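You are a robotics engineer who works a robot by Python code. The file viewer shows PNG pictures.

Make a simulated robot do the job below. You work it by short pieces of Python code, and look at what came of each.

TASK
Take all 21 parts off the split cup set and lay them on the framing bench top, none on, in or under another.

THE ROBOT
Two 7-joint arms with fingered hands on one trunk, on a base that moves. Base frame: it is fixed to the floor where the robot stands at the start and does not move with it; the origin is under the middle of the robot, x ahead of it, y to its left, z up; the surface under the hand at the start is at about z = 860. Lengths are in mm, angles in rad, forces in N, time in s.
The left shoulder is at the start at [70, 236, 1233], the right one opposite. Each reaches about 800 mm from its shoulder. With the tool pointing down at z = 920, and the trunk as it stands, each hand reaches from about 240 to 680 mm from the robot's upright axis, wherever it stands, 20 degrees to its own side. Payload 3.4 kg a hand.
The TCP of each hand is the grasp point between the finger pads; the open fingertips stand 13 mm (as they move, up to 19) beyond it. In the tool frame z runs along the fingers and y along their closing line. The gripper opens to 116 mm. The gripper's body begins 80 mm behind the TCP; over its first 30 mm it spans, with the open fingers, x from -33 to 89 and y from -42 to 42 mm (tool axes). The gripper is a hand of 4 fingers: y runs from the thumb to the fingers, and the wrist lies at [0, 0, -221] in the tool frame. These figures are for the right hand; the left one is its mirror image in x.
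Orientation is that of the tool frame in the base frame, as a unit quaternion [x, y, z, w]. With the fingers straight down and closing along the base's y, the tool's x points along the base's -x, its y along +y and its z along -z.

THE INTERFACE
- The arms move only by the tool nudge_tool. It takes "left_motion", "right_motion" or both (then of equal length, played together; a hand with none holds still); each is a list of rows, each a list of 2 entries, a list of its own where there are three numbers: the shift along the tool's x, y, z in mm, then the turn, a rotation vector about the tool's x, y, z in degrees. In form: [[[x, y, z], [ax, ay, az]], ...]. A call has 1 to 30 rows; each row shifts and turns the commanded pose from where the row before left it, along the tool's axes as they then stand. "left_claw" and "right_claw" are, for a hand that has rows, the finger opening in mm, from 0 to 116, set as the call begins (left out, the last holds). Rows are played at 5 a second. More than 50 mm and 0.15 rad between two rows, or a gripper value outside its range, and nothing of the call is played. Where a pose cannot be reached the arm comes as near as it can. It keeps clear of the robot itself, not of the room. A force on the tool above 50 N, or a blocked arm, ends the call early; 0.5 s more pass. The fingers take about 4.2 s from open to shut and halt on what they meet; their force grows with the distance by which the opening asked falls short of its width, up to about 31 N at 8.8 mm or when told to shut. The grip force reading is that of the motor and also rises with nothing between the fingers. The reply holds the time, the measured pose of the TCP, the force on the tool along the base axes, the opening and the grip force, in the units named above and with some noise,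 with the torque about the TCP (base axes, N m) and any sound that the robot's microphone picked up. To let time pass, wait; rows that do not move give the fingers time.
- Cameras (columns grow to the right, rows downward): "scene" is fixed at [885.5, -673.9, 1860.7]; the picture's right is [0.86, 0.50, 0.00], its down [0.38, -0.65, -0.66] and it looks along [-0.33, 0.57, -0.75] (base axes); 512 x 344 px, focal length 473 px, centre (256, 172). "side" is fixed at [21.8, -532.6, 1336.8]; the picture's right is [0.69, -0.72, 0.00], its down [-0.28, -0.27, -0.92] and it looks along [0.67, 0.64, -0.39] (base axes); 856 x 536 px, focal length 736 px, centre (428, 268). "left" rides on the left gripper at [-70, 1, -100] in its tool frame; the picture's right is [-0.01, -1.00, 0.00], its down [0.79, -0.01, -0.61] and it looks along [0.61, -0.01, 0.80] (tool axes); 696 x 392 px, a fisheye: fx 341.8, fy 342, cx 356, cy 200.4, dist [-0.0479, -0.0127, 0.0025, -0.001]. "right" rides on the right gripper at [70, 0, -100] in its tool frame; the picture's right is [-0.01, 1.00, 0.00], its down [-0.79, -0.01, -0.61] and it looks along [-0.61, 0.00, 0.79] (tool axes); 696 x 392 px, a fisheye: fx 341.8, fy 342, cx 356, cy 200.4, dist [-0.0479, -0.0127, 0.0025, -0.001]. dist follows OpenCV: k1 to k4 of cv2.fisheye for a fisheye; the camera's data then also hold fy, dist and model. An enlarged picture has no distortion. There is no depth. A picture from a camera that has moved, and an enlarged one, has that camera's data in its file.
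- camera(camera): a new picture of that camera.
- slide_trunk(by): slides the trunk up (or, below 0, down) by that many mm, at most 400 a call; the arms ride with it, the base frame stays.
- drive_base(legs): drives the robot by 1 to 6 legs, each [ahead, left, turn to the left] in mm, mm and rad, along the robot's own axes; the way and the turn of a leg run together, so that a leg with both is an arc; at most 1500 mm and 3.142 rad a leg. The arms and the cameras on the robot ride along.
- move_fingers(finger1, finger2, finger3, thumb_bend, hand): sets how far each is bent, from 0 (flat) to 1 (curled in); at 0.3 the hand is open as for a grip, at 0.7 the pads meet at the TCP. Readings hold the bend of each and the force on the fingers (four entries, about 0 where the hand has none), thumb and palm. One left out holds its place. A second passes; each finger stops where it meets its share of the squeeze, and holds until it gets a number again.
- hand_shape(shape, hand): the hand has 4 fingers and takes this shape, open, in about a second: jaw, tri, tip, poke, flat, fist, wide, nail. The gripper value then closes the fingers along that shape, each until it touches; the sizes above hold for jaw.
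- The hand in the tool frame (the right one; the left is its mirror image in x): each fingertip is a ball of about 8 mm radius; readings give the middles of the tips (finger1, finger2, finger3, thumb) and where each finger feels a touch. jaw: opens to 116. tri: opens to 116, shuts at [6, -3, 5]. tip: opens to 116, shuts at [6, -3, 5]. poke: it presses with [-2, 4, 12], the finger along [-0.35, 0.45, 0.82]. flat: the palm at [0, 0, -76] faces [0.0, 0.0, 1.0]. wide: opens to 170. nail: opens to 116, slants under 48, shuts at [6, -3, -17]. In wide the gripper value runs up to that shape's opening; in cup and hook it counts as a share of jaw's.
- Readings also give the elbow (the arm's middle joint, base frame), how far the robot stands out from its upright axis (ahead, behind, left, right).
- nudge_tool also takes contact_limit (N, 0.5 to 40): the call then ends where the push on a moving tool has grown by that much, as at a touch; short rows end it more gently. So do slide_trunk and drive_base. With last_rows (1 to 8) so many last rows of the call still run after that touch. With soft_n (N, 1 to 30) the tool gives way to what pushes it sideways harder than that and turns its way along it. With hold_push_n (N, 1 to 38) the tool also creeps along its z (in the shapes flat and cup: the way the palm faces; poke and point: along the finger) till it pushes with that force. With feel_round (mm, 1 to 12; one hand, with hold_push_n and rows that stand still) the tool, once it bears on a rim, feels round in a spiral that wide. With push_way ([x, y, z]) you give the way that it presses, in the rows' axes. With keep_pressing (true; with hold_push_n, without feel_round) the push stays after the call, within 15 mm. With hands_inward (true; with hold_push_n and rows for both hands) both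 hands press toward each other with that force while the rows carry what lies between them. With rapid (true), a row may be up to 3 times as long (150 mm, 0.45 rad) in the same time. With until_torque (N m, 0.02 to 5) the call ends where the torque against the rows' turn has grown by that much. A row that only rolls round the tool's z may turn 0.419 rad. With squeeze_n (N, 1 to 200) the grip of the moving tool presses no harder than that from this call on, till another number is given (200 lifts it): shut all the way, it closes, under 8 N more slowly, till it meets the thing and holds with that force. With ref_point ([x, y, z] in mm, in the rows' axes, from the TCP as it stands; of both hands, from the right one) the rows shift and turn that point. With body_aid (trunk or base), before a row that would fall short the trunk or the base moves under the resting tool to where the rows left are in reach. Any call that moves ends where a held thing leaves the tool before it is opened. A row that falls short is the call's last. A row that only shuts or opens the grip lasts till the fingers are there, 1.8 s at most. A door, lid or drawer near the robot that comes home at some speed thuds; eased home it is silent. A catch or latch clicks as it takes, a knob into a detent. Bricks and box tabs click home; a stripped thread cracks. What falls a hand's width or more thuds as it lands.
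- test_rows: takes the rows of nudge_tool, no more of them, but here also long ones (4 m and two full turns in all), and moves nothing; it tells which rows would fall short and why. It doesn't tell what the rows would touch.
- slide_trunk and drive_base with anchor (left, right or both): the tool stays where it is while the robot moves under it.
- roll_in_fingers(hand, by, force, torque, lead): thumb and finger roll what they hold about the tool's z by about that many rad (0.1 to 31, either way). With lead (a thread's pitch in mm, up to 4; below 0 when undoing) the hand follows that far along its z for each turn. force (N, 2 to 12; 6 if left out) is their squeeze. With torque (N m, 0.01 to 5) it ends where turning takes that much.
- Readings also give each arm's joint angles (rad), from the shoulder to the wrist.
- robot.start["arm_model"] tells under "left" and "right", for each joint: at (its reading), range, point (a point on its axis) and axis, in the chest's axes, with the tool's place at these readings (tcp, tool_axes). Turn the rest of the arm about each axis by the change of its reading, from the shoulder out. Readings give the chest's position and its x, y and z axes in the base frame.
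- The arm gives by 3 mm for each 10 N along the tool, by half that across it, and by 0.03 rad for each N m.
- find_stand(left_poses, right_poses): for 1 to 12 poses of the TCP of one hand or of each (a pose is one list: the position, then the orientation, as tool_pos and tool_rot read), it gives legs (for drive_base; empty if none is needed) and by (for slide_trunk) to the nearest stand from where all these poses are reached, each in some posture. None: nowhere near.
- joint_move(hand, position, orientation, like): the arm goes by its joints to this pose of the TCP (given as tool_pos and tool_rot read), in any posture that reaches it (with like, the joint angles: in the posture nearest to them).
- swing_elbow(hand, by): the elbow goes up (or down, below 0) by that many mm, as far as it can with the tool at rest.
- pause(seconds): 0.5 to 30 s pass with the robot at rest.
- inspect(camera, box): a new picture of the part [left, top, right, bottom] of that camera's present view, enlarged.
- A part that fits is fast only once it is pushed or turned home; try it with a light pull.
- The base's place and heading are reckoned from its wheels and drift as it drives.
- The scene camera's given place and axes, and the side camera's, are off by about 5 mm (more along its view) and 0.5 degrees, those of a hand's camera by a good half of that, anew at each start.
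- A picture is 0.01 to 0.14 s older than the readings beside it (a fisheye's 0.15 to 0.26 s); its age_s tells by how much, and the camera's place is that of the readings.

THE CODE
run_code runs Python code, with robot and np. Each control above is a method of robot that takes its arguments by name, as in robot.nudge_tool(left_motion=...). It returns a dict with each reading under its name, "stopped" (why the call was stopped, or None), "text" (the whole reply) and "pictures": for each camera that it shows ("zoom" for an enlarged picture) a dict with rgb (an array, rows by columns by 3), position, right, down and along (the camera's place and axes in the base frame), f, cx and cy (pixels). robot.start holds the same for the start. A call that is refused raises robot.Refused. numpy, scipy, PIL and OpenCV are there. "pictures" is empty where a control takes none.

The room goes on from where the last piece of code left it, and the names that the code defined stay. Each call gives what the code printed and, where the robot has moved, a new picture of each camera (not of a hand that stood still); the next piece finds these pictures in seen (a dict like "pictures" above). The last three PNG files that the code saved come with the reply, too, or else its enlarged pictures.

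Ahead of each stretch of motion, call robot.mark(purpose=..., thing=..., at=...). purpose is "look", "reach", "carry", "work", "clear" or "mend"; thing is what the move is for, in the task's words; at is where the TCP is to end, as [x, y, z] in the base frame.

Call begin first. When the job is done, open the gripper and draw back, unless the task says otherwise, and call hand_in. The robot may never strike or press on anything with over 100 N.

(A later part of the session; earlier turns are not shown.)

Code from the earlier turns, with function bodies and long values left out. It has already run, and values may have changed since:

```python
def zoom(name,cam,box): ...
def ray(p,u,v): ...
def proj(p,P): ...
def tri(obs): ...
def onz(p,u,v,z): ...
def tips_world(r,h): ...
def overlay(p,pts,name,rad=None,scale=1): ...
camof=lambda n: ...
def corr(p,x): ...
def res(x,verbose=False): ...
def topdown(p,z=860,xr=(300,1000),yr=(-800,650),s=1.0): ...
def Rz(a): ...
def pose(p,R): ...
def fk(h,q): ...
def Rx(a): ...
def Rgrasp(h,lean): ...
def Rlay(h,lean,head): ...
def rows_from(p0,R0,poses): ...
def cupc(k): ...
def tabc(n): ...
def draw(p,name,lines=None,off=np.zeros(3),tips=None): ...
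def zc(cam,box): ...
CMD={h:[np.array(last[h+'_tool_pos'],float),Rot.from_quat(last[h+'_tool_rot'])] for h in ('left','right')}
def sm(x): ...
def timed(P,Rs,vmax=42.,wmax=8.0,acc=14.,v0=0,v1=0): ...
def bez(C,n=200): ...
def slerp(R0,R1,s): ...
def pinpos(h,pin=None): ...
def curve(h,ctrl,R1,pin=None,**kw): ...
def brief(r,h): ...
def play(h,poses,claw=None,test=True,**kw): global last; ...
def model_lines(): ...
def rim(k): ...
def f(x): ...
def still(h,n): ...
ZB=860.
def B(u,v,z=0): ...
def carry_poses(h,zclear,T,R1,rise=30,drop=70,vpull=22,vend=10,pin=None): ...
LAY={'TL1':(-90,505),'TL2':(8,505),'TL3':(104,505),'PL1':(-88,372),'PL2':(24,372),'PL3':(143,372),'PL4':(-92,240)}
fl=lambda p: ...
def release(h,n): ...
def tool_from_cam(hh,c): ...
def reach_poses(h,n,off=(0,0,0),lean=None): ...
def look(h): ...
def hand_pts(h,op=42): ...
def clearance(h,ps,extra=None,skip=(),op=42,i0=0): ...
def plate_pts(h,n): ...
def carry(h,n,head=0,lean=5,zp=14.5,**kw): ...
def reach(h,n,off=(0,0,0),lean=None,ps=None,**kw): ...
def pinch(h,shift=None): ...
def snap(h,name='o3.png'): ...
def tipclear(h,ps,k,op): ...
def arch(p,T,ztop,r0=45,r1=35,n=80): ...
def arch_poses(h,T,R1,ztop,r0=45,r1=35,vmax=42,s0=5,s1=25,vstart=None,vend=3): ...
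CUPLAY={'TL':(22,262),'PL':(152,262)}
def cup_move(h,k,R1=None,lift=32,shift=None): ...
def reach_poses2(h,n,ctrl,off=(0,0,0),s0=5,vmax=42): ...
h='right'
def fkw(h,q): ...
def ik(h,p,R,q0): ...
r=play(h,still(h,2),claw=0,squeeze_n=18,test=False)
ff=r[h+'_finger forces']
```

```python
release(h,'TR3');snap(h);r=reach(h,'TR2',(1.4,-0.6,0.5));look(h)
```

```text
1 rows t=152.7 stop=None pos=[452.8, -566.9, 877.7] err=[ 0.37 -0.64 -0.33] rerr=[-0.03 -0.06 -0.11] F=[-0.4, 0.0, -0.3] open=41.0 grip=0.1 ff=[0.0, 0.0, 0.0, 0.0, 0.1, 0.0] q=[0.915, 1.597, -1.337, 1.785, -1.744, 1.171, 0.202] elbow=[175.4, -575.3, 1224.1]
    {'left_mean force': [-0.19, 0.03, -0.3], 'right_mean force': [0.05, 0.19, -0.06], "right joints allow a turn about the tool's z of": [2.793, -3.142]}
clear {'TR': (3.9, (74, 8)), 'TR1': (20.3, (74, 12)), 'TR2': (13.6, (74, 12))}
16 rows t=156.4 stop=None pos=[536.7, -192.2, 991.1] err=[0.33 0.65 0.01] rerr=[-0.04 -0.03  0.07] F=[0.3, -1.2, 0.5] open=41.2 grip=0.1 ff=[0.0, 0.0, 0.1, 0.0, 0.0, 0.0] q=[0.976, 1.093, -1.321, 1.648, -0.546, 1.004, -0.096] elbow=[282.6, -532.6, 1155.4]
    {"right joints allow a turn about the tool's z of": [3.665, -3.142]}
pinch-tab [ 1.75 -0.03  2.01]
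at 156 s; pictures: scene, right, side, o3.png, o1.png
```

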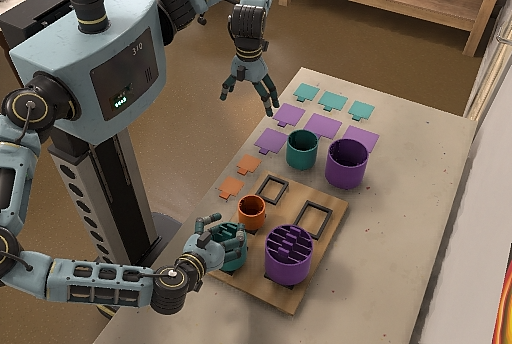

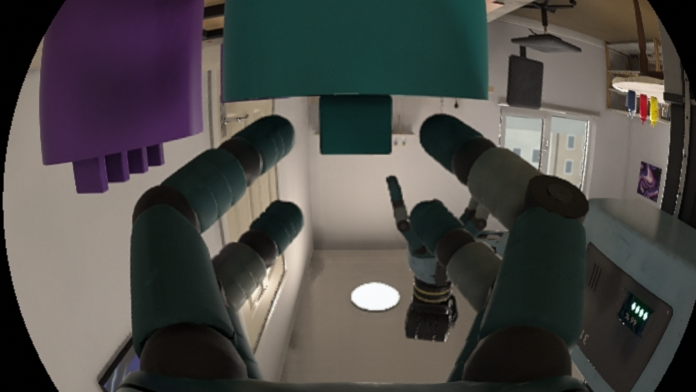

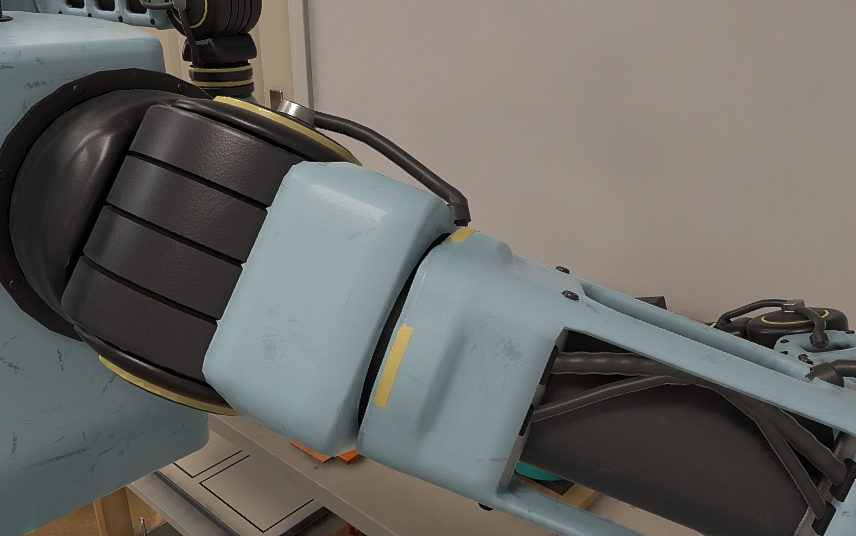

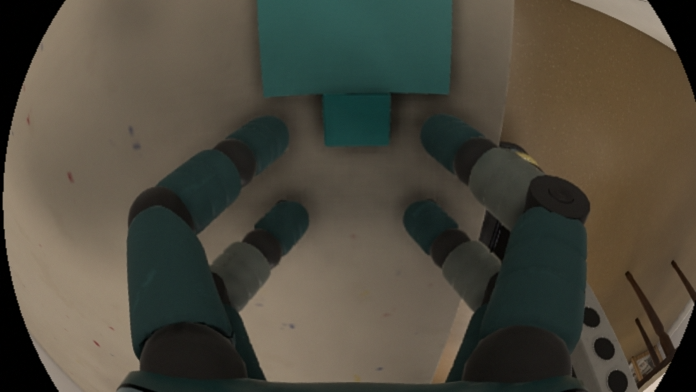

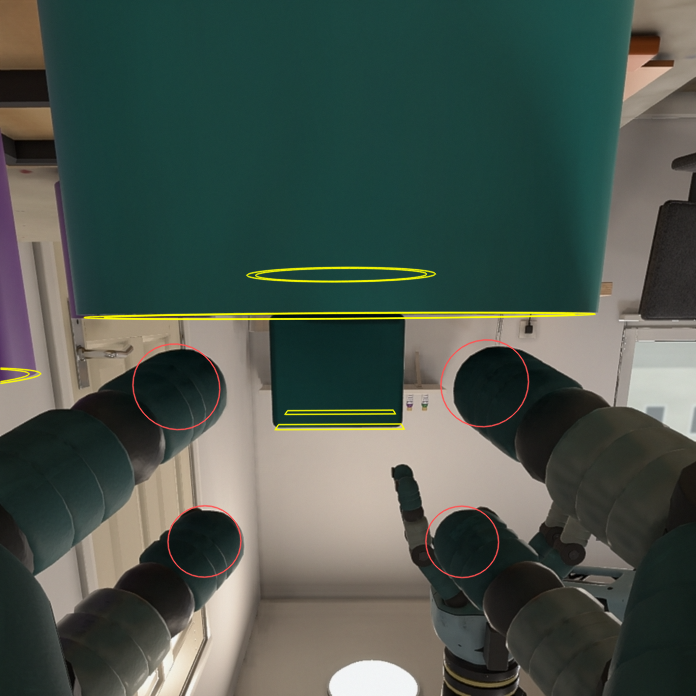

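```python
if pinch(h) and carry(h,'TR2',zp=15.5):
    release(h,'TR2');snap(h);r=reach(h,'TR1',(1.4,-0.9,0.5))
```

```text
1 rows t=159.2 stop=None pos=[536.2, -192.1, 991.2] err=[-0.17  0.75  0.11] rerr=[-0.1  -0.06  0.25] F=[-0.5, -0.2, 0.4] open=12.2 grip=17.8 ff=[17.3, 0.1, 0.0, 0.1, 17.4, 0.1] q=[0.976, 1.093, -1.321, 1.651, -0.548, 1.004, -0.094] elbow=[282.1, -534.0, 1153.6]
    {'left_mean force': [0.09, 0.22, -0.12], 'right_mean force': [0.28, 0.07, 0.06], 'right_touch': [[18.7, 16.1, 3.8], None, None, [18.5, -7.5, 4.4]], "right joints allow a turn about the tool's z of": [3.665, -3.142]}
   tips [[19.0, 21.4, 4.2], [-18.8, 4.3, 2.3], [-19.3, -4.7, 3.2], [18.5, -12.5, 3.9]]
clear {'TR': (17.4, (0, 25)), 'TR1': (21.4, (0, 31))}
20 rows t=163.7 stop=None pos=[543.9, -563.3, 878.1] err=[-0.45 -0.86  0.07] rerr=[0.05 0.35 0.04] F=[0.3, 0.8, -0.3] open=11.5 grip=18.3 ff=[16.6, 0.0, 0.0, 0.1, 16.7, 0.1] q=[1.206, 1.278, -1.522, 1.414, -1.717, 1.269, 0.126] elbow=[251.9, -554.9, 1194.1]
    {'right_touch': [[19.3, 14.4, 4.1], None, None, [18.9, -8.4, 3.9]], "right joints allow a turn about the tool's z of": [2.793, -3.142]}
1 rows t=164.9 stop=None pos=[543.9, -563.4, 878.0] err=[-0.45 -0.96 -0.03] rerr=[0.05 0.35 0.04] F=[1.0, -0.8, 0.1] open=41.6 grip=0.0 ff=[0.1, 0.0, 0.0, 0.0, 0.0, 0.0] q=[1.204, 1.278, -1.522, 1.414, -1.719, 1.267, 0.126] elbow=[251.9, -554.9, 1194.1]
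    {'left_mean force': [-0.2, -0.05, 0.08], 'right_mean force': [0.12, 0.08, 0.07], "right joints allow a turn about the tool's z of": [2.793, -3.142]}
clear {'TR': (3.9, (74, 8)), 'TR1': (13.6, (74, 12))}
16 rows t=168.5 stop=None pos=[533.8, -172.7, 990.6] err=[-1.74  0.47 -0.49] rerr=[ 0.13 -0.15  0.38] F=[0.2, -0.2, 0.1] open=41.7 grip=0.0 ff=[0.0, 0.1, 0.1, 0.1, 0.0, 0.0] q=[0.953, 1.061, -1.302, 1.677, -0.585, 0.96, -0.061] elbow=[285.7, -526.0, 1150.1]
    {"right joints allow a turn about the tool's z of": [3.665, -3.142]}
pinch-tab [-0.29 -0.38  1.5 ]
at 169 s; pictures: scene, right, side, o2.png, o3.png
```

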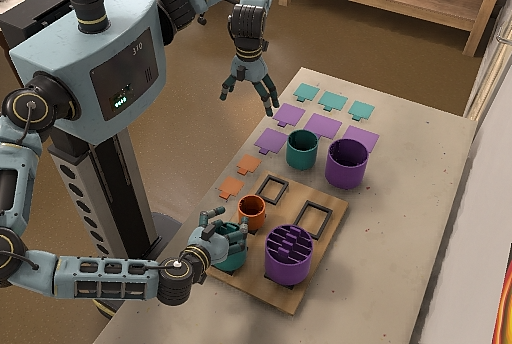

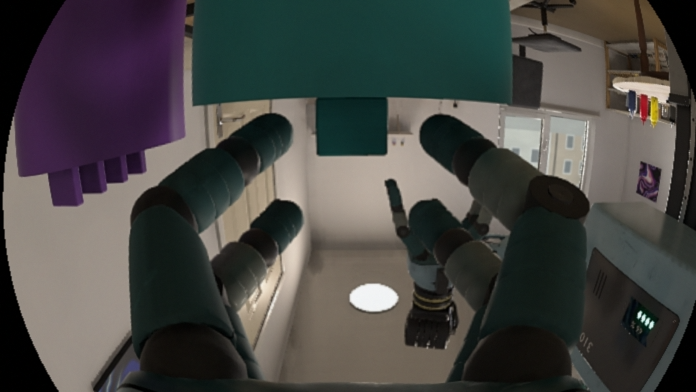

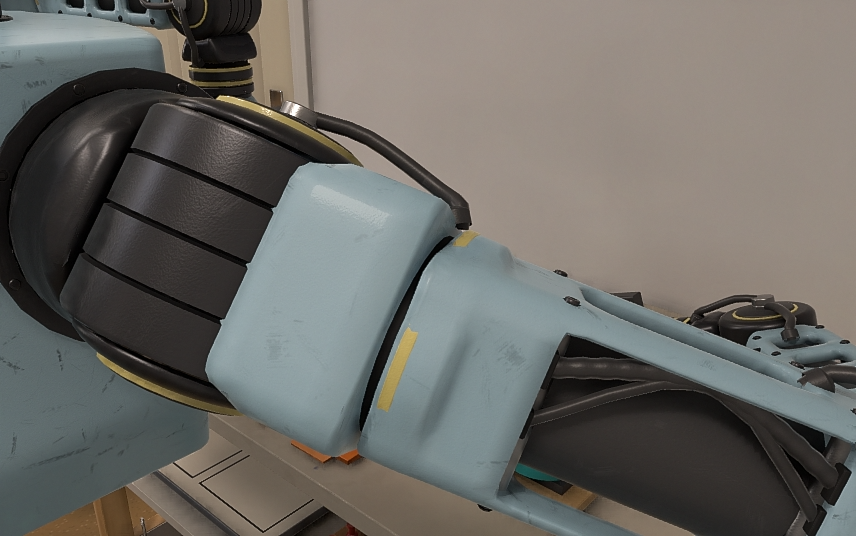

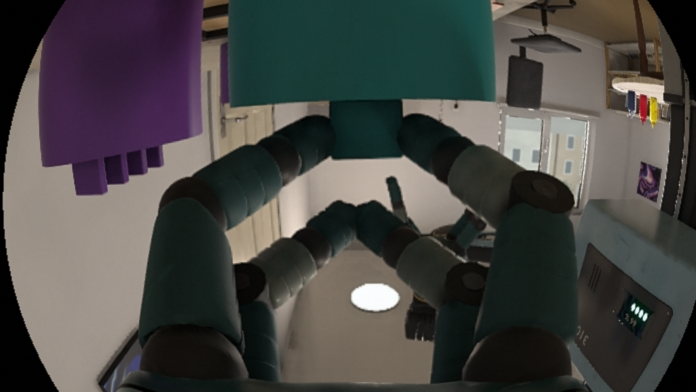

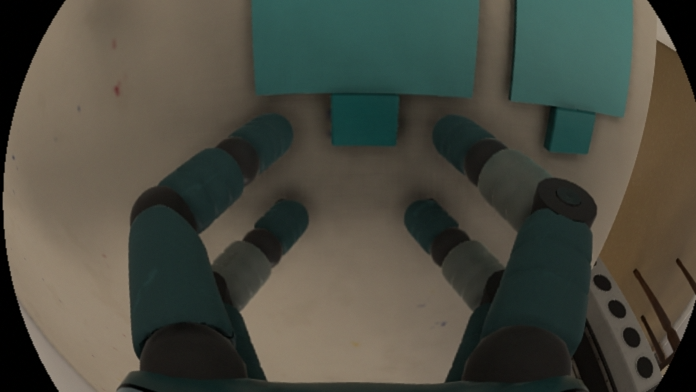

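```python
if pinch(h) and carry(h,'TR1',zp=15.5):
    release(h,'TR1');snap(h);r=reach(h,'PR4',(1.8,-0.5,0.5));look(h)
```

```text
1 rows t=170.9 stop=None pos=[533.9, -172.5, 990.5] err=[-1.64  0.67 -0.59] rerr=[ 0.08 -0.1   0.31] F=[0.3, 0.1, 0.9] open=12.9 grip=18.2 ff=[15.7, 0.1, 0.0, 0.1, 15.9, 0.0] q=[0.953, 1.061, -1.302, 1.679, -0.585, 0.958, -0.061] elbow=[285.7, -526.0, 1150.1]
    {'left_mean force': [-0.08, 0.03, 0.1], 'right_mean force': [0.25, -0.02, -0.1], 'right_touch': [[19.0, 13.0, 3.8], None, None, [18.8, -10.5, 4.0]], "right joints allow a turn about the tool's z of": [3.665, -3.142]}
   tips [[19.7, 17.8, 4.0], [-19.0, 2.9, 4.2], [-19.0, -5.7, 3.7], [18.5, -16.2, 3.9]]
clear {'TR': (16.3, (6, 34))}
19 rows t=175.3 stop=None pos=[450.0, -437.3, 879.3] err=[ 0.97 -1.01  1.27] rerr=[-0.03  0.1  -0.11] F=[-0.6, -0.1, 0.6] open=12.9 grip=17.8 ff=[16.2, 0.0, 0.1, 0.1, 16.2, 0.1] q=[1.028, 1.454, -1.449, 2.079, -1.913, 1.295, 0.648] elbow=[206.2, -569.4, 1206.7]
    {'right_touch': [[19.0, 13.4, 4.5], None, None, [18.8, -10.1, 4.3]], "right joints allow a turn about the tool's z of": [2.269, -3.665]}
1 rows t=176.5 stop=None pos=[449.7, -437.5, 879.0] err=[ 0.67 -1.21  0.97] rerr=[-0.03  0.1  -0.11] F=[-0.9, -0.1, 0.1] open=42.3 grip=0.1 ff=[0.0, 0.0, 0.0, 0.0, 0.1, 0.0] q=[1.026, 1.456, -1.449, 2.08, -1.913, 1.293, 0.648] elbow=[206.2, -569.4, 1206.7]
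    {'left_mean force': [-0.04, -0.25, -0.2], 'right_mean force': [0.06, -0.13, -0.09], "right joints allow a turn about the tool's z of": [2.269, -3.665]}
clear {'PR': (3.9, (69, 8)), 'PR3': (20.0, (69, 12)), 'PR4': (13.2, (69, 12))}
15 rows t=179.9 stop=None pos=[671.4, -176.3, 1005.2] err=[ 0.76  0.88 -0.29] rerr=[-0.11  0.16  0.21] F=[-0.4, -0.2, -0.1] open=42.6 grip=0.0 ff=[0.1, 0.1, 0.0, 0.1, 0.0, 0.0] q=[1.127, 0.562, -1.175, 0.836, -0.703, 1.354, -0.075] elbow=[381.3, -424.8, 1135.9]
    {"right joints allow a turn about the tool's z of": [3.316, -2.967]}
pinch-tab [2.53 0.24 1.71]
at 180 s; pictures: scene, right, side, o2.png, o3.png, o1.png
```

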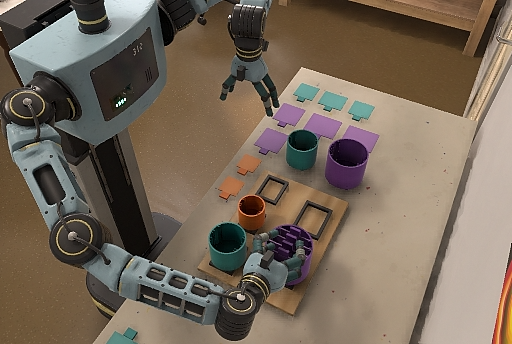

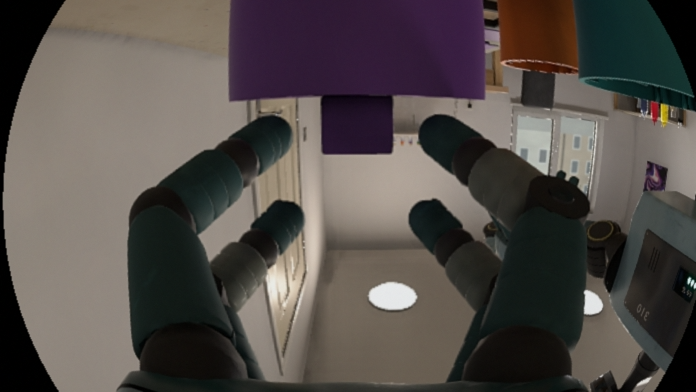

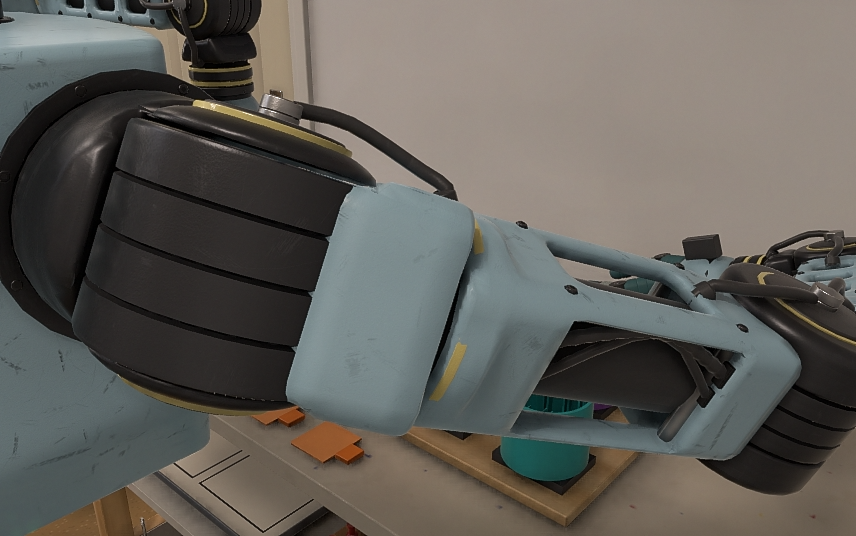

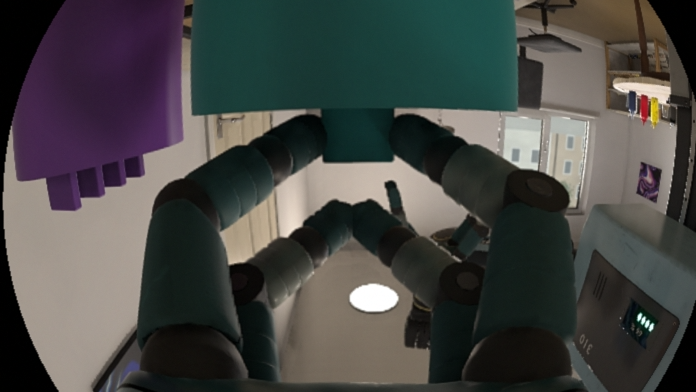

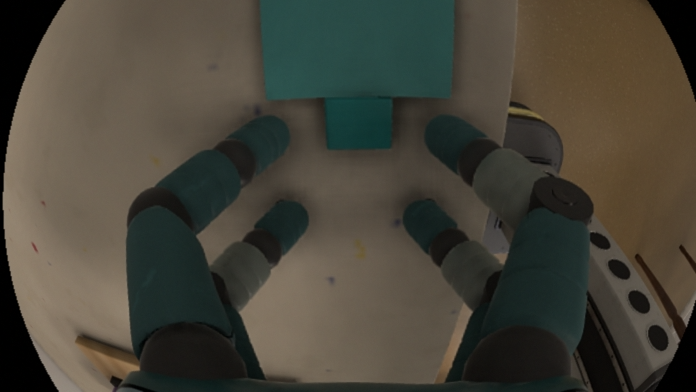

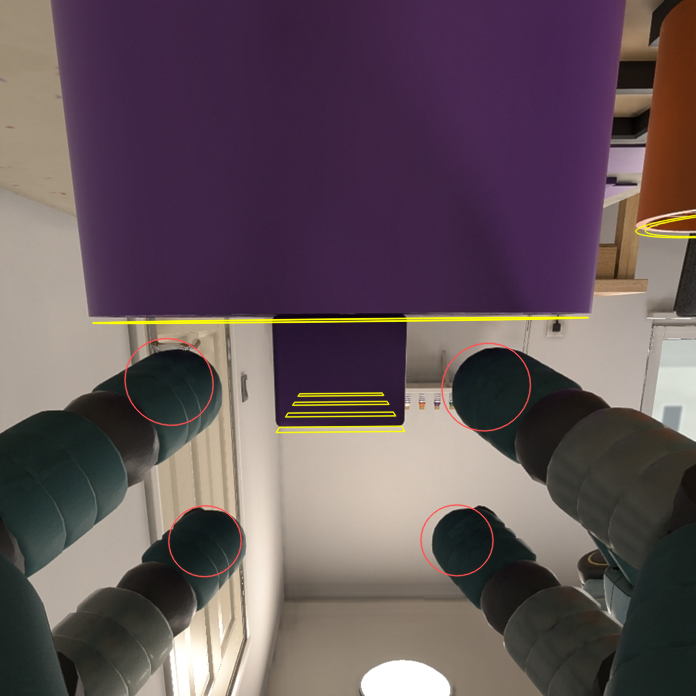

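```python
if pinch(h) and carry(h,'PR4',zp=15.5):
    release(h,'PR4');snap(h);r=reach(h,'PR3',(1.6,-1.2,0.5))
```

```text
1 rows t=182.7 stop=None pos=[671.5, -176.1, 1005.1] err=[ 0.86  1.08 -0.39] rerr=[-0.11  0.16  0.21] F=[-0.6, -0.3, 0.9] open=13.3 grip=17.4 ff=[16.0, 0.1, 0.0, 0.0, 16.1, 0.0] q=[1.127, 0.562, -1.175, 0.836, -0.705, 1.354, -0.073] elbow=[381.3, -424.8, 1135.9]
    {'left_mean force': [0.02, -0.1, 0.04], 'right_mean force': [0.02, -0.05, -0.07], 'right_touch': [[18.9, 11.2, 3.4], None, None, [19.1, -12.0, 3.4]], "right joints allow a turn about the tool's z of": [3.316, -2.967]}
   tips [[19.7, 17.3, 2.9], [-19.1, 3.9, 3.9], [-18.8, -6.0, 3.8], [19.0, -17.4, 3.2]]
clear {'PR': (19.0, (0, 28)), 'PR3': (29.9, (0, 31))}
21 rows t=187.6 stop=None pos=[643.2, -558.6, 878.1] err=[ 0.93 -0.23  0.07] rerr=[-0.03  0.11  0.13] F=[0.3, 0.7, 0.1] open=13.2 grip=18.1 ff=[16.0, 0.1, 0.0, 0.0, 16.0, 0.0] q=[1.326, 0.841, -1.618, 0.764, -1.609, 1.283, -0.103] elbow=[351.6, -483.6, 1184.2]
    {'right_touch': [[19.2, 12.8, 4.0], None, None, [18.9, -12.2, 3.8]], "right joints allow a turn about the tool's z of": [2.967, -2.793]}
1 rows t=188.8 stop=None pos=[643.2, -558.7, 877.9] err=[ 0.93 -0.33 -0.13] rerr=[-0.19  0.1   0.05] F=[0.8, 0.1, -0.2] open=42.4 grip=0.1 ff=[0.0, 0.0, 0.0, 0.0, 0.1, 0.1] q=[1.326, 0.841, -1.618, 0.766, -1.609, 1.283, -0.101] elbow=[351.6, -483.6, 1184.2]
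    {'left_mean force': [-0.23, -0.05, -0.09], 'right_mean force': [0.29, 0.02, -0.05], "right joints allow a turn about the tool's z of": [2.967, -2.793]}
clear {'PR': (3.9, (74, 8)), 'PR2': (20.6, (74, 12)), 'PR3': (13.5, (74, 12))}
16 rows t=192.4 stop=None pos=[668.5, -157.4, 1005.4] err=[-1.11  0.5  -0.09] rerr=[ 0.19 -0.03  0.07] F=[-0.5, 0.5, -0.2] open=42.6 grip=0.0 ff=[0.0, 0.0, 0.0, 0.0, 0.0, 0.0] q=[1.112, 0.552, -1.169, 0.887, -0.717, 1.302, -0.047] elbow=[382.3, -422.1, 1133.4]
    {"right joints allow a turn about the tool's z of": [3.316, -2.967]}
pinch-tab [ 0.48 -0.66  1.9 ]
at 192 s; pictures: scene, right, side, o2.png, o3.png
```

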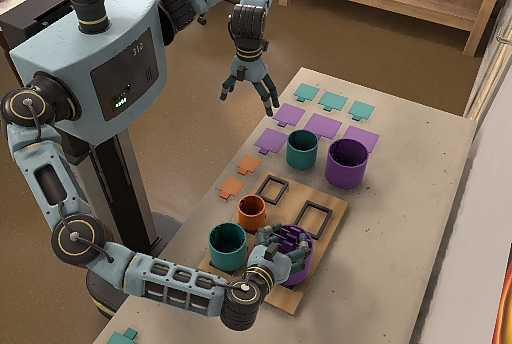

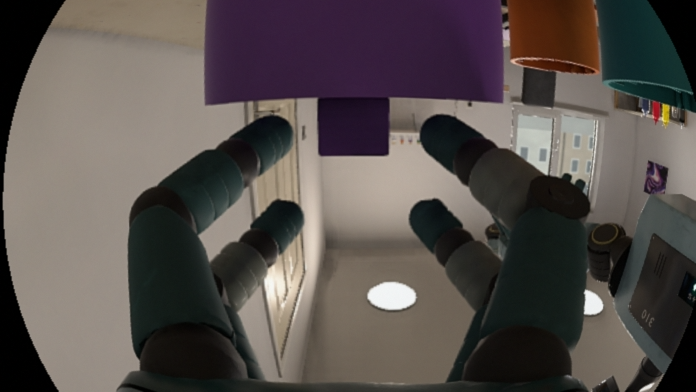

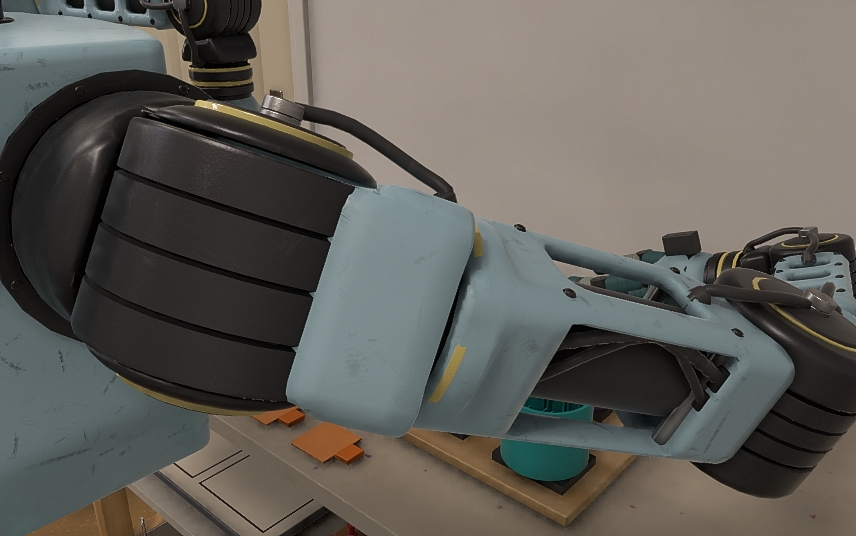

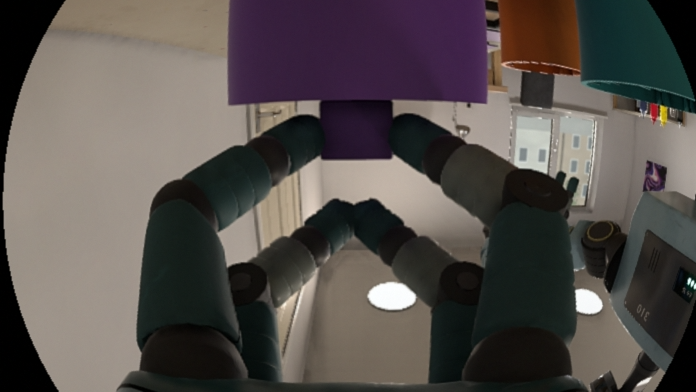

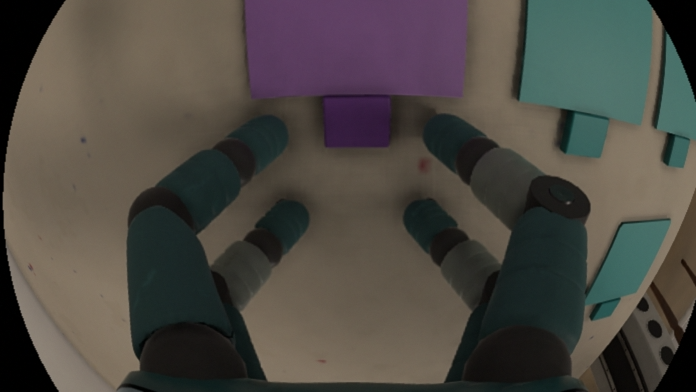

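```python
if pinch(h) and carry(h,'PR3',zp=15.5):
    release(h,'PR3');snap(h);r=reach(h,'PR2',(1.8,-1.0,0.5))
```

```text
1 rows t=195.0 stop=None pos=[668.5, -157.4, 1005.3] err=[-1.11  0.5  -0.19] rerr=[ 0.19 -0.03  0.07] F=[-0.5, 0.0, 0.1] open=13.5 grip=17.8 ff=[16.2, 0.0, 0.0, 0.0, 16.2, 0.0] q=[1.112, 0.552, -1.169, 0.888, -0.717, 1.3, -0.047] elbow=[382.3, -422.1, 1133.4]
    {'left_mean force': [-0.15, -0.09, 0.05], 'right_mean force': [-0.21, -0.08, -0.02], 'right_touch': [[18.5, 12.4, 4.3], None, None, [19.4, -12.2, 3.8]], "right joints allow a turn about the tool's z of": [3.316, -2.967]}
   tips [[18.5, 17.0, 4.0], [-19.0, 3.7, 3.9], [-18.7, -6.0, 4.6], [18.9, -16.2, 3.0]]
clear {'PR': (17.3, (2, 31)), 'PR2': (29.0, (0, 31))}
20 rows t=199.6 stop=None pos=[670.2, -426.4, 879.2] err=[-0.64  0.67  1.17] rerr=[ 0.13  0.26 -0.12] F=[0.9, 0.7, -1.1] open=13.5 grip=17.6 ff=[16.3, 0.0, 0.1, 0.1, 16.2, 0.0] q=[1.382, 0.686, -1.7, 0.932, -1.627, 1.302, 0.234] elbow=[376.7, -453.8, 1186.3]
    {'right_touch': [[19.0, 12.1, 4.5], None, None, [18.1, -12.1, 4.1]], "right joints allow a turn about the tool's z of": [2.793, -3.142]}
1 rows t=200.9 stop=None pos=[670.3, -426.3, 879.0] err=[-0.54  0.77  0.97] rerr=[ 0.21  0.18 -0.12] F=[0.1, 0.2, -0.2] open=42.0 grip=0.1 ff=[0.0, 0.0, 0.0, 0.1, 0.0, 0.0] q=[1.381, 0.686, -1.7, 0.934, -1.627, 1.302, 0.234] elbow=[376.7, -453.8, 1186.3]
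    {'left_mean force': [-0.15, -0.07, -0.02], 'right_mean force': [-0.16, -0.09, -0.12], "right joints allow a turn about the tool's z of": [2.793, -3.142]}
clear {'PR': (3.9, (69, 8)), 'PR1': (20.3, (69, 12)), 'PR2': (13.3, (69, 12))}
15 rows t=204.3 stop=None pos=[670.3, -137.2, 1004.7] err=[ 1.32  0.51 -0.79] rerr=[-0.1  -0.06  0.25] F=[0.1, 0.5, -0.4] open=41.6 grip=0.0 ff=[0.0, 0.0, 0.0, 0.0, 0.0, 0.0] q=[1.122, 0.518, -1.189, 0.888, -0.721, 1.269, -0.035] elbow=[383.9, -414.6, 1134.4]
    {"right joints allow a turn about the tool's z of": [3.316, -2.967]}
pinch-tab [ 3.13 -0.65  1.21]
at 204 s; pictures: scene, right, side, o2.png, o3.png
```

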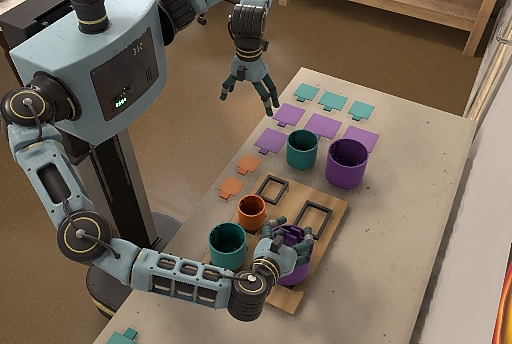

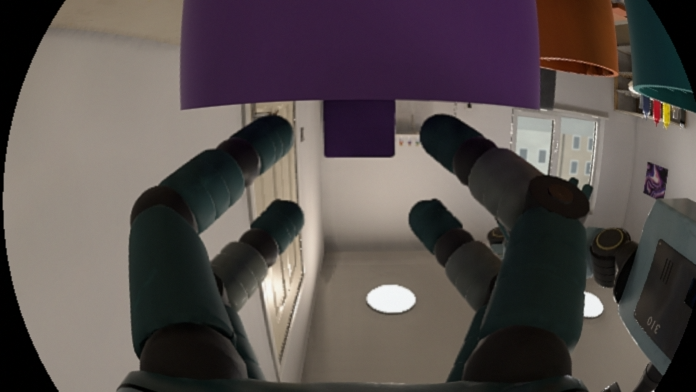

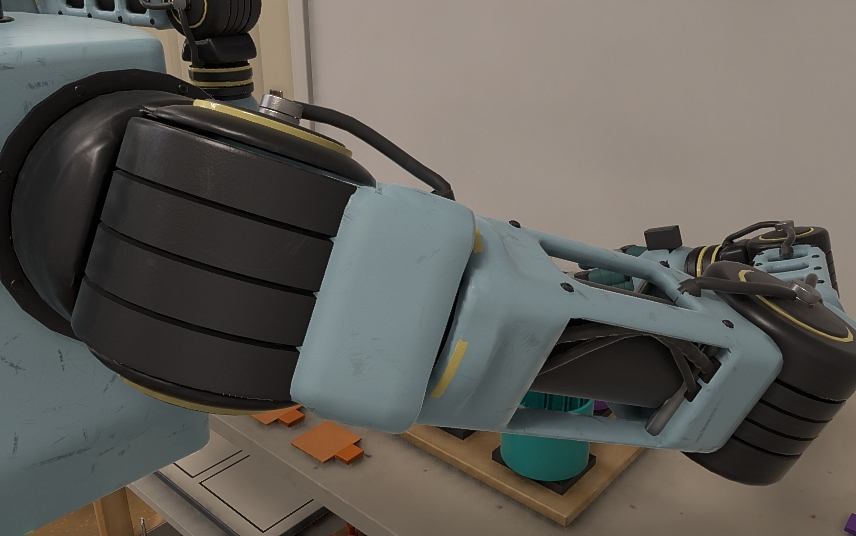

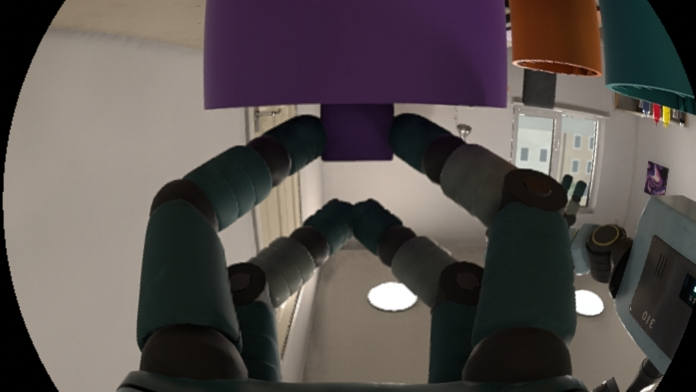

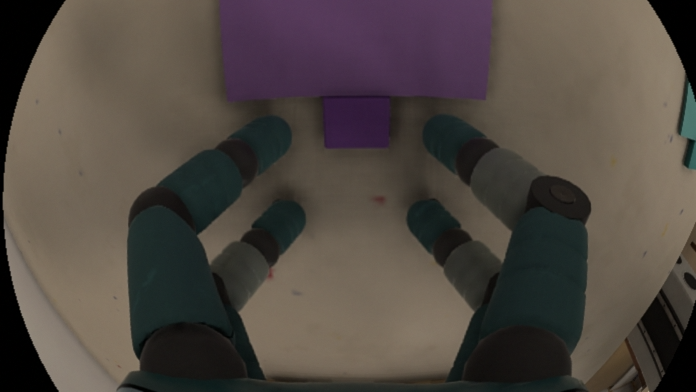

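```python
if pinch(h) and carry(h,'PR2',zp=15.5):
    release(h,'PR2');snap(h);r=reach(h,'PR1',(1.5,-1.0,1.2))
```

```text
1 rows t=206.5 stop=None pos=[670.4, -137.1, 1004.8] err=[ 1.42  0.61 -0.69] rerr=[-0.17  0.    0.3 ] F=[0.2, 0.9, 0.7] open=13.0 grip=17.6 ff=[16.5, 0.0, 0.1, 0.0, 16.5, 0.0] q=[1.122, 0.518, -1.189, 0.89, -0.721, 1.267, -0.035] elbow=[383.9, -414.6, 1134.4]
    {'left_mean force': [0.06, 0.02, -0.08], 'right_mean force': [0.02, 0.03, 0.1], 'right_touch': [[18.8, 13.3, 4.2], None, None, [17.9, -11.6, 3.3]], "right joints allow a turn about the tool's z of": [3.316, -2.967]}
   tips [[18.3, 17.8, 3.9], [-19.3, 5.0, 3.9], [-19.3, -4.8, 4.3], [17.8, -15.5, 4.6]]
clear {'PR': (16.2, (5, 34))}
20 rows t=211.1 stop=None pos=[552.6, -430.2, 878.0] err=[-0.34  1.77 -0.03] rerr=[ 0.06  0.02 -0.03] F=[0.5, -0.1, 0.2] open=12.9 grip=17.9 ff=[17.1, 0.1, 0.1, 0.0, 17.2, 0.1] q=[1.299, 1.134, -1.634, 1.658, -1.798, 1.316, 0.529] elbow=[289.2, -535.5, 1192.0]
    {'right_touch': [[20.0, 14.1, 3.8], None, None, [17.8, -10.4, 4.4]], "right joints allow a turn about the tool's z of": [2.443, -3.491]}
1 rows t=212.3 stop=None pos=[552.2, -430.2, 877.7] err=[-0.74  1.77 -0.33] rerr=[ 0.06  0.02 -0.03] F=[0.4, 1.0, 0.4] open=42.0 grip=0.0 ff=[0.0, 0.1, 0.0, 0.1, 0.0, 0.1] q=[1.297, 1.136, -1.634, 1.66, -1.798, 1.314, 0.529] elbow=[287.3, -537.8, 1192.9]
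    {'left_mean force': [0.16, 0.01, 0.0], 'right_mean force': [0.01, -0.08, -0.1], "right joints allow a turn about the tool's z of": [2.443, -3.491]}
clear {'PR': (4.6, (69, 8)), 'PR1': (13.6, (69, 12))}
15 rows t=215.8 stop=None pos=[669.8, -116.6, 1006.8] err=[1.95 1.13 0.61] rerr=[0.12 0.08 0.34] F=[-0.3, -0.1, 0.8] open=42.4 grip=0.0 ff=[0.0, 0.0, 0.1, 0.1, 0.0, 0.0] q=[1.114, 0.49, -1.182, 0.913, -0.738, 1.229, -0.01] elbow=[385.0, -407.4, 1131.6]
    {"right joints allow a turn about the tool's z of": [3.316, -3.142]}
pinch-tab [3.45 0.03 3.3 ]
at 216 s; pictures: scene, right, side, o2.png, o3.png
```

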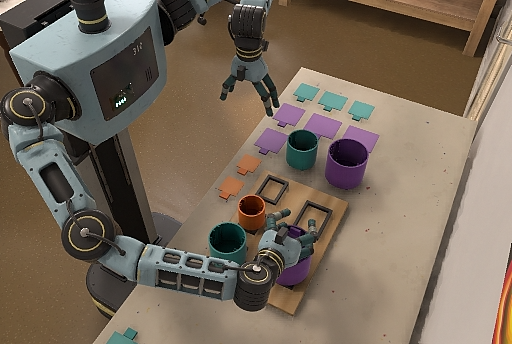

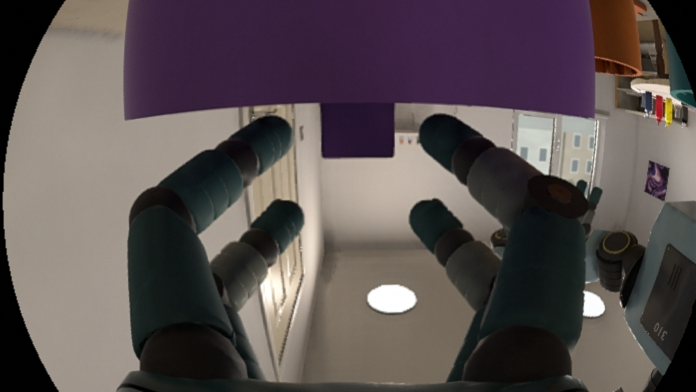

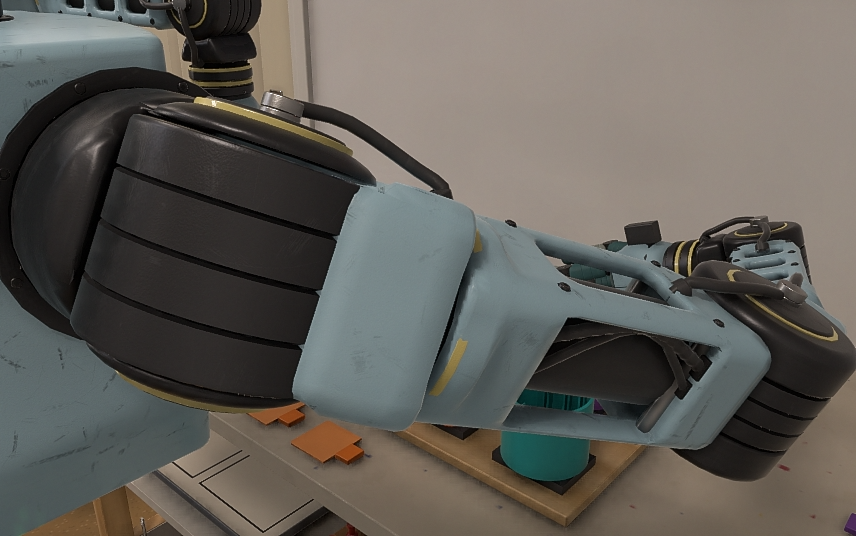

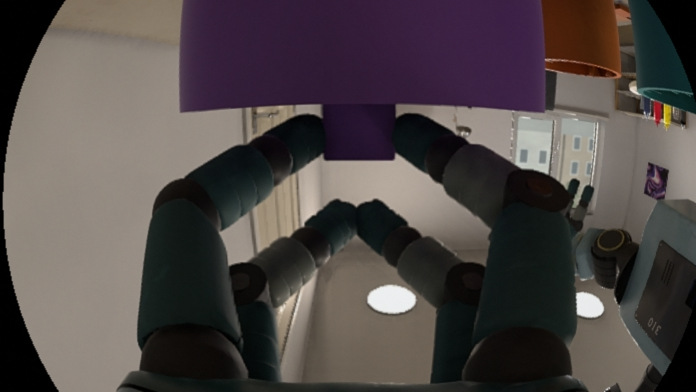

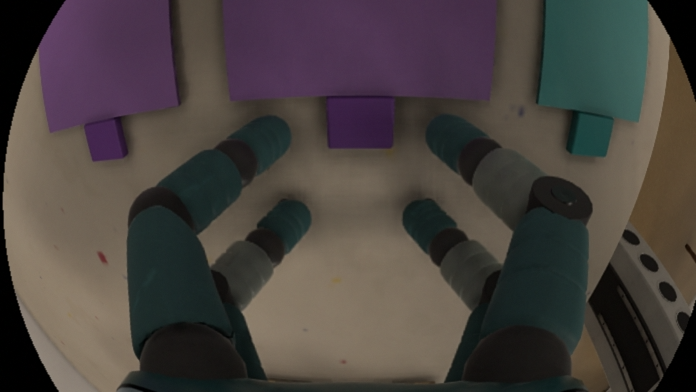

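```python
p0,R0=CMD[h]
r=play(h,[(p0+[-0.3,-1.5,0.3],R0)]*8,claw=0,squeeze_n=18,test=False);ff=r[h+'_finger forces'];print(r[h+'_fingertips']);snap(h,'o2.png')
LAY['PR1']=(-91,-245)
if ff[0]>8 and ff[4]>8 and carry(h,'PR1',zp=15.5,drop=130):
    release(h,'PR1')
```

```text
8 rows t=218.5 stop=None pos=[667.3, -117.8, 1005.6] err=[-0.25  1.43 -0.89] rerr=[0.12 0.08 0.34] F=[-0.1, 0.4, 0.4] open=11.6 grip=18.0 ff=[17.1, 0.0, 0.0, 0.0, 17.5, 0.0] q=[1.112, 0.496, -1.182, 0.918, -0.738, 1.229, -0.01] elbow=[386.4, -407.3, 1130.6]
    {'left_mean force': [-0.05, 0.11, 0.07], 'right_mean force': [0.22, 0.18, 0.19], 'right_touch': [[19.3, 14.5, 4.3], None, None, [18.3, -10.2, 4.5]], "right joints allow a turn about the tool's z of": [3.316, -3.142]}
[[19.2, 18.5, 5.0], [-19.2, 4.1, 3.9], [-19.3, -5.6, 3.7], [17.8, -15.4, 4.6]]
clear {'TR': (18.6, (13, 25)), 'PR': (12.6, (8, 37))}
20 rows t=223.0 stop=None pos=[448.3, -309.5, 878.8] err=[-0.45 -0.31  0.77] rerr=[-0.27  0.02  0.13] F=[-0.2, -0.5, -0.4] open=11.5 grip=17.8 ff=[17.3, 0.0, 0.1, 0.1, 17.2, 0.0] q=[1.321, 1.124, -1.758, 2.173, -1.948, 1.379, 1.068] elbow=[290.7, -536.1, 1190.4]
    {'right_touch': [[18.9, 15.2, 4.0], None, None, [18.5, -10.6, 4.2]], "right joints allow a turn about the tool's z of": [1.92, -4.014]}
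1 rows t=225.0 stop=None pos=[448.5, -308.6, 877.7] err=[-0.25  0.59 -0.33] rerr=[-0.27  0.02  0.13] F=[-0.1, -0.1, 0.7] open=41.8 grip=0.0 ff=[0.1, 0.1, 0.0, 0.0, 0.0, 0.1] q=[1.319, 1.122, -1.758, 2.171, -1.948, 1.379, 1.07] elbow=[290.7, -536.1, 1190.4]
    {'left_mean force': [-0.27, -0.17, 0.09], 'right_mean force': [0.03, 0.19, -0.07], "right joints allow a turn about the tool's z of": [1.92, -4.014]}
at 225 s; pictures: scene, right, side, o2.png
```

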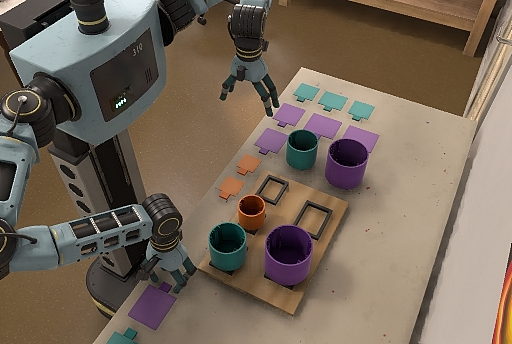

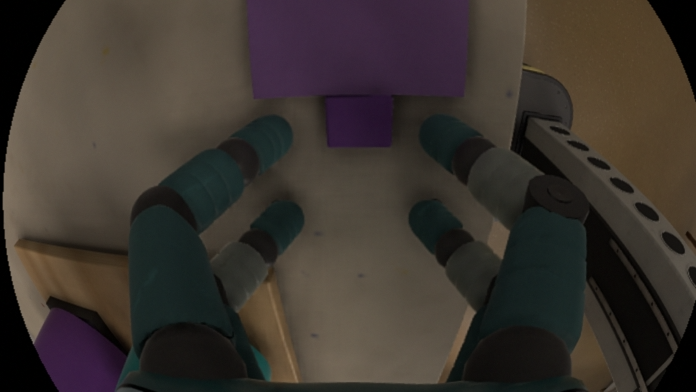

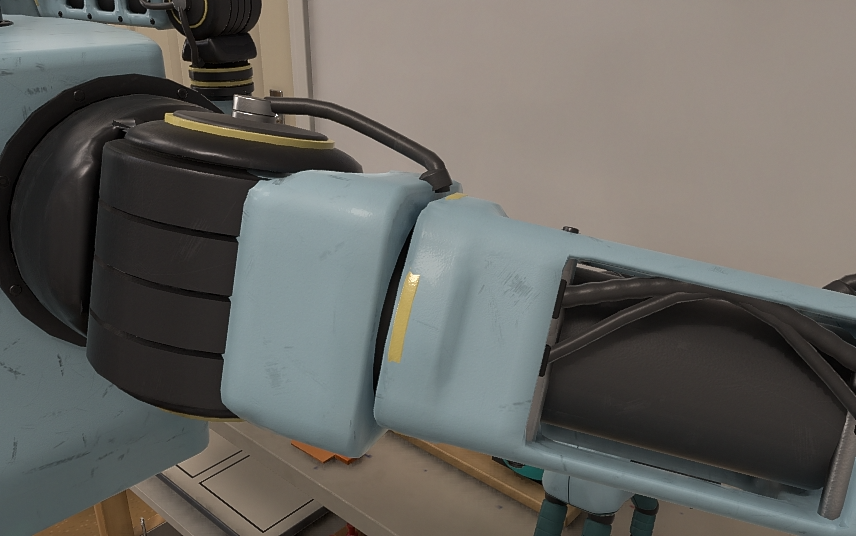

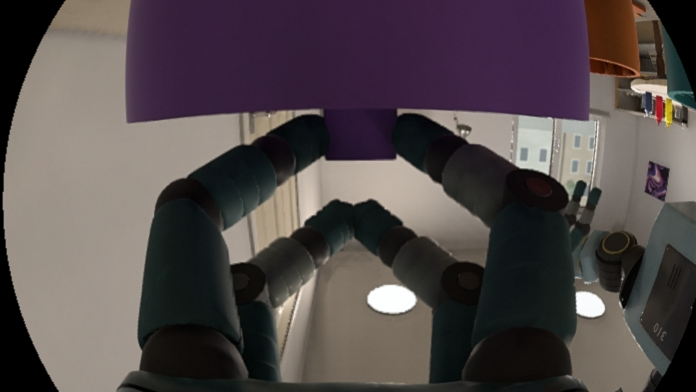

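```python
CUPLAY.update({'TR':(16,-262),'PR':(143,-262),'O':(-104,-150)})
T=cupc('TR')+[1.0,-1.2,-23]
ps=arch_poses(h,T,Rgrasp(h,0),1006,r0=60,r1=32,vmax=29)
print(len(ps),tipclear(h,ps,'TR',116),tipclear(h,ps[:10],'TR',70),clearance(h,ps,op=116))
robot.mark(purpose='reach',thing='right teal cup',at=fl(T))
r=play(h,ps,claw=116)
```

```text
14 12.20380523555469 8.223149853619041 {'TR': (12.2, (64, 6)), 'PR': (6.9, (49, 1))}
14 rows t=228.1 stop=None pos=[536.0, -195.5, 936.5] err=[-0.08  0.5  -0.3 ] rerr=[-0.32 -0.17  0.13] F=[0.2, 0.2, -0.3] open=115.8 grip=0.1 ff=[0.0, 0.0, 0.1, 0.0, 0.1, 0.1] q=[1.421, 0.696, -1.614, 1.819, -1.724, 1.466, 1.087] elbow=[378.0, -454.7, 1197.9]
    {"right joints allow a turn about the tool's z of": [1.92, -4.014]}
at 228 s; pictures: scene, right, side
```

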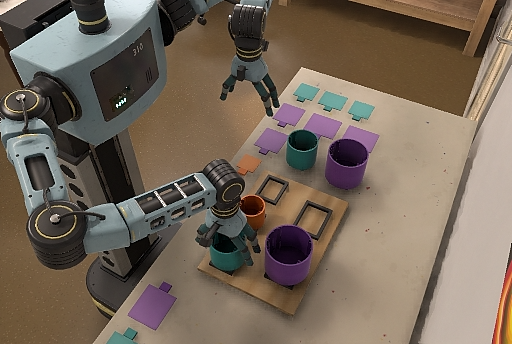

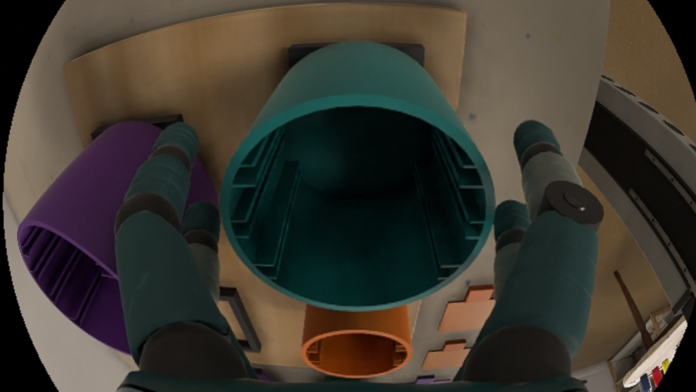

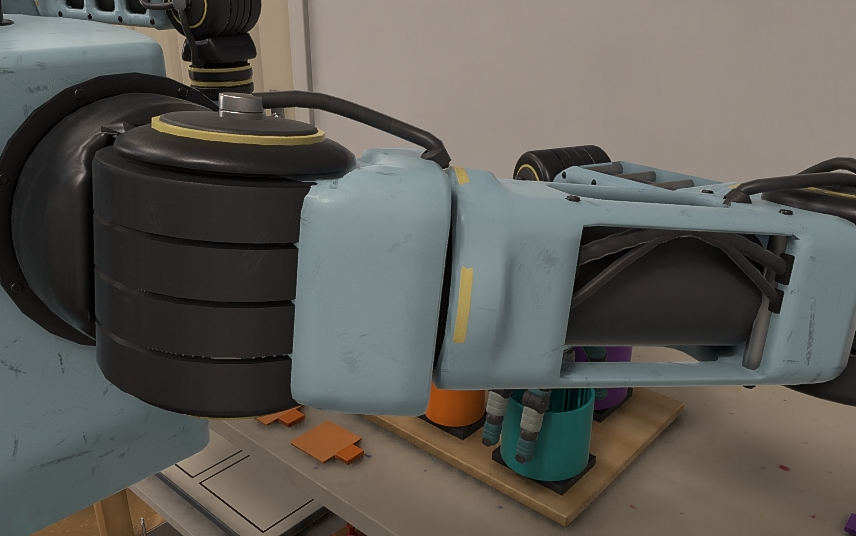

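```python
r=robot.hand_shape(shape='jaw',hand=h)
print(cup_move(h,'TR'))
```

```text
1 rows t=231.6 stop=None pos=[536.0, -196.9, 935.2] err=[-0.08 -0.9  -1.6 ] rerr=[-0.16 -0.17  0.21] F=[0.1, 0.0, 0.8] open=70.4 grip=18.2 ff=[16.2, 16.4, 15.1, 0.1, 16.7, 0.0] q=[1.419, 0.698, -1.614, 1.817, -1.726, 1.464, 1.086] elbow=[380.1, -458.7, 1194.1]
    {'left_mean force': [-0.01, -0.09, -0.11], 'right_mean force': [0.22, -0.06, 0.22], 'right_touch': [[16.2, 40.4, 5.1], [-16.0, 41.4, 5.2], [-16.1, -39.0, 4.4], [16.5, -38.8, 4.1]], "right joints allow a turn about the tool's z of": [1.92, -4.014]}
[[19.0, 44.6, 5.2], [-18.8, 44.8, 4.2], [-19.1, -42.9, 5.4], [19.1, -42.0, 4.1]]
[   0.95 -116.24  878.2 ]
[   0.95 -116.24  884.4 ]
[   1.04 -117.12  895.11]
[   2.77 -133.88  903.13]
[   5.88 -163.99  906.46]
[   9.35 -197.57  906.92]
[  12.8  -231.03  904.33]
[  15.54 -257.52  894.55]
[  16.   -262.    878.58]
[  16.   -262.    868.72]
[  16. -262.  864.]
11 rows t=234.3 stop=None pos=[558.2, -341.0, 925.5] err=[ 1.03  0.01 -0.3 ] rerr=[ 0.   -0.16 -0.11] F=[0.1, 0.5, -0.5] open=70.3 grip=18.2 ff=[16.4, 16.3, 15.0, 0.0, 15.8, 0.0] q=[1.396, 1.031, -1.609, 1.759, -1.698, 1.4, 0.695] elbow=[317.4, -520.5, 1201.1]
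    {'right_touch': [[15.7, 39.4, 5.7], [-15.4, 41.7, 5.1], [-16.1, -39.7, 5.5], [17.2, -37.5, 3.5]], "right joints allow a turn about the tool's z of": [2.269, -3.665]}
6 rows t=235.8 stop=stopped in row 5 (right hand): the force on the tool changed by as much as was asked; the commanded pose now lies on the row's line, as far along as the tool got pos=[558.0, -341.6, 920.8] err=[ 0.83 -0.59  4.5 ] rerr=[-0.08 -0.08 -0.11] F=[0.0, 0.3, -0.5] open=70.2 grip=17.4 ff=[17.0, 17.0, 16.9, 0.1, 16.4, 0.0] q=[1.388, 1.03, -1.611, 1.756, -1.703, 1.391, 0.695] elbow=[313.6, -526.1, 1201.6]
    {'right_touch': [[16.8, 39.0, 5.3], [-16.7, 41.8, 5.0], [-15.7, -38.7, 4.2], [17.5, -38.4, 3.9]], "right joints allow a turn about the tool's z of": [2.269, -3.665], 'stopped in row 5 (right hand)': "the force on the tool changed by as much as was asked; the commanded pose now lies on the row's line, as far along as the tool got"}
True
at 236 s; pictures: scene, right, side
```

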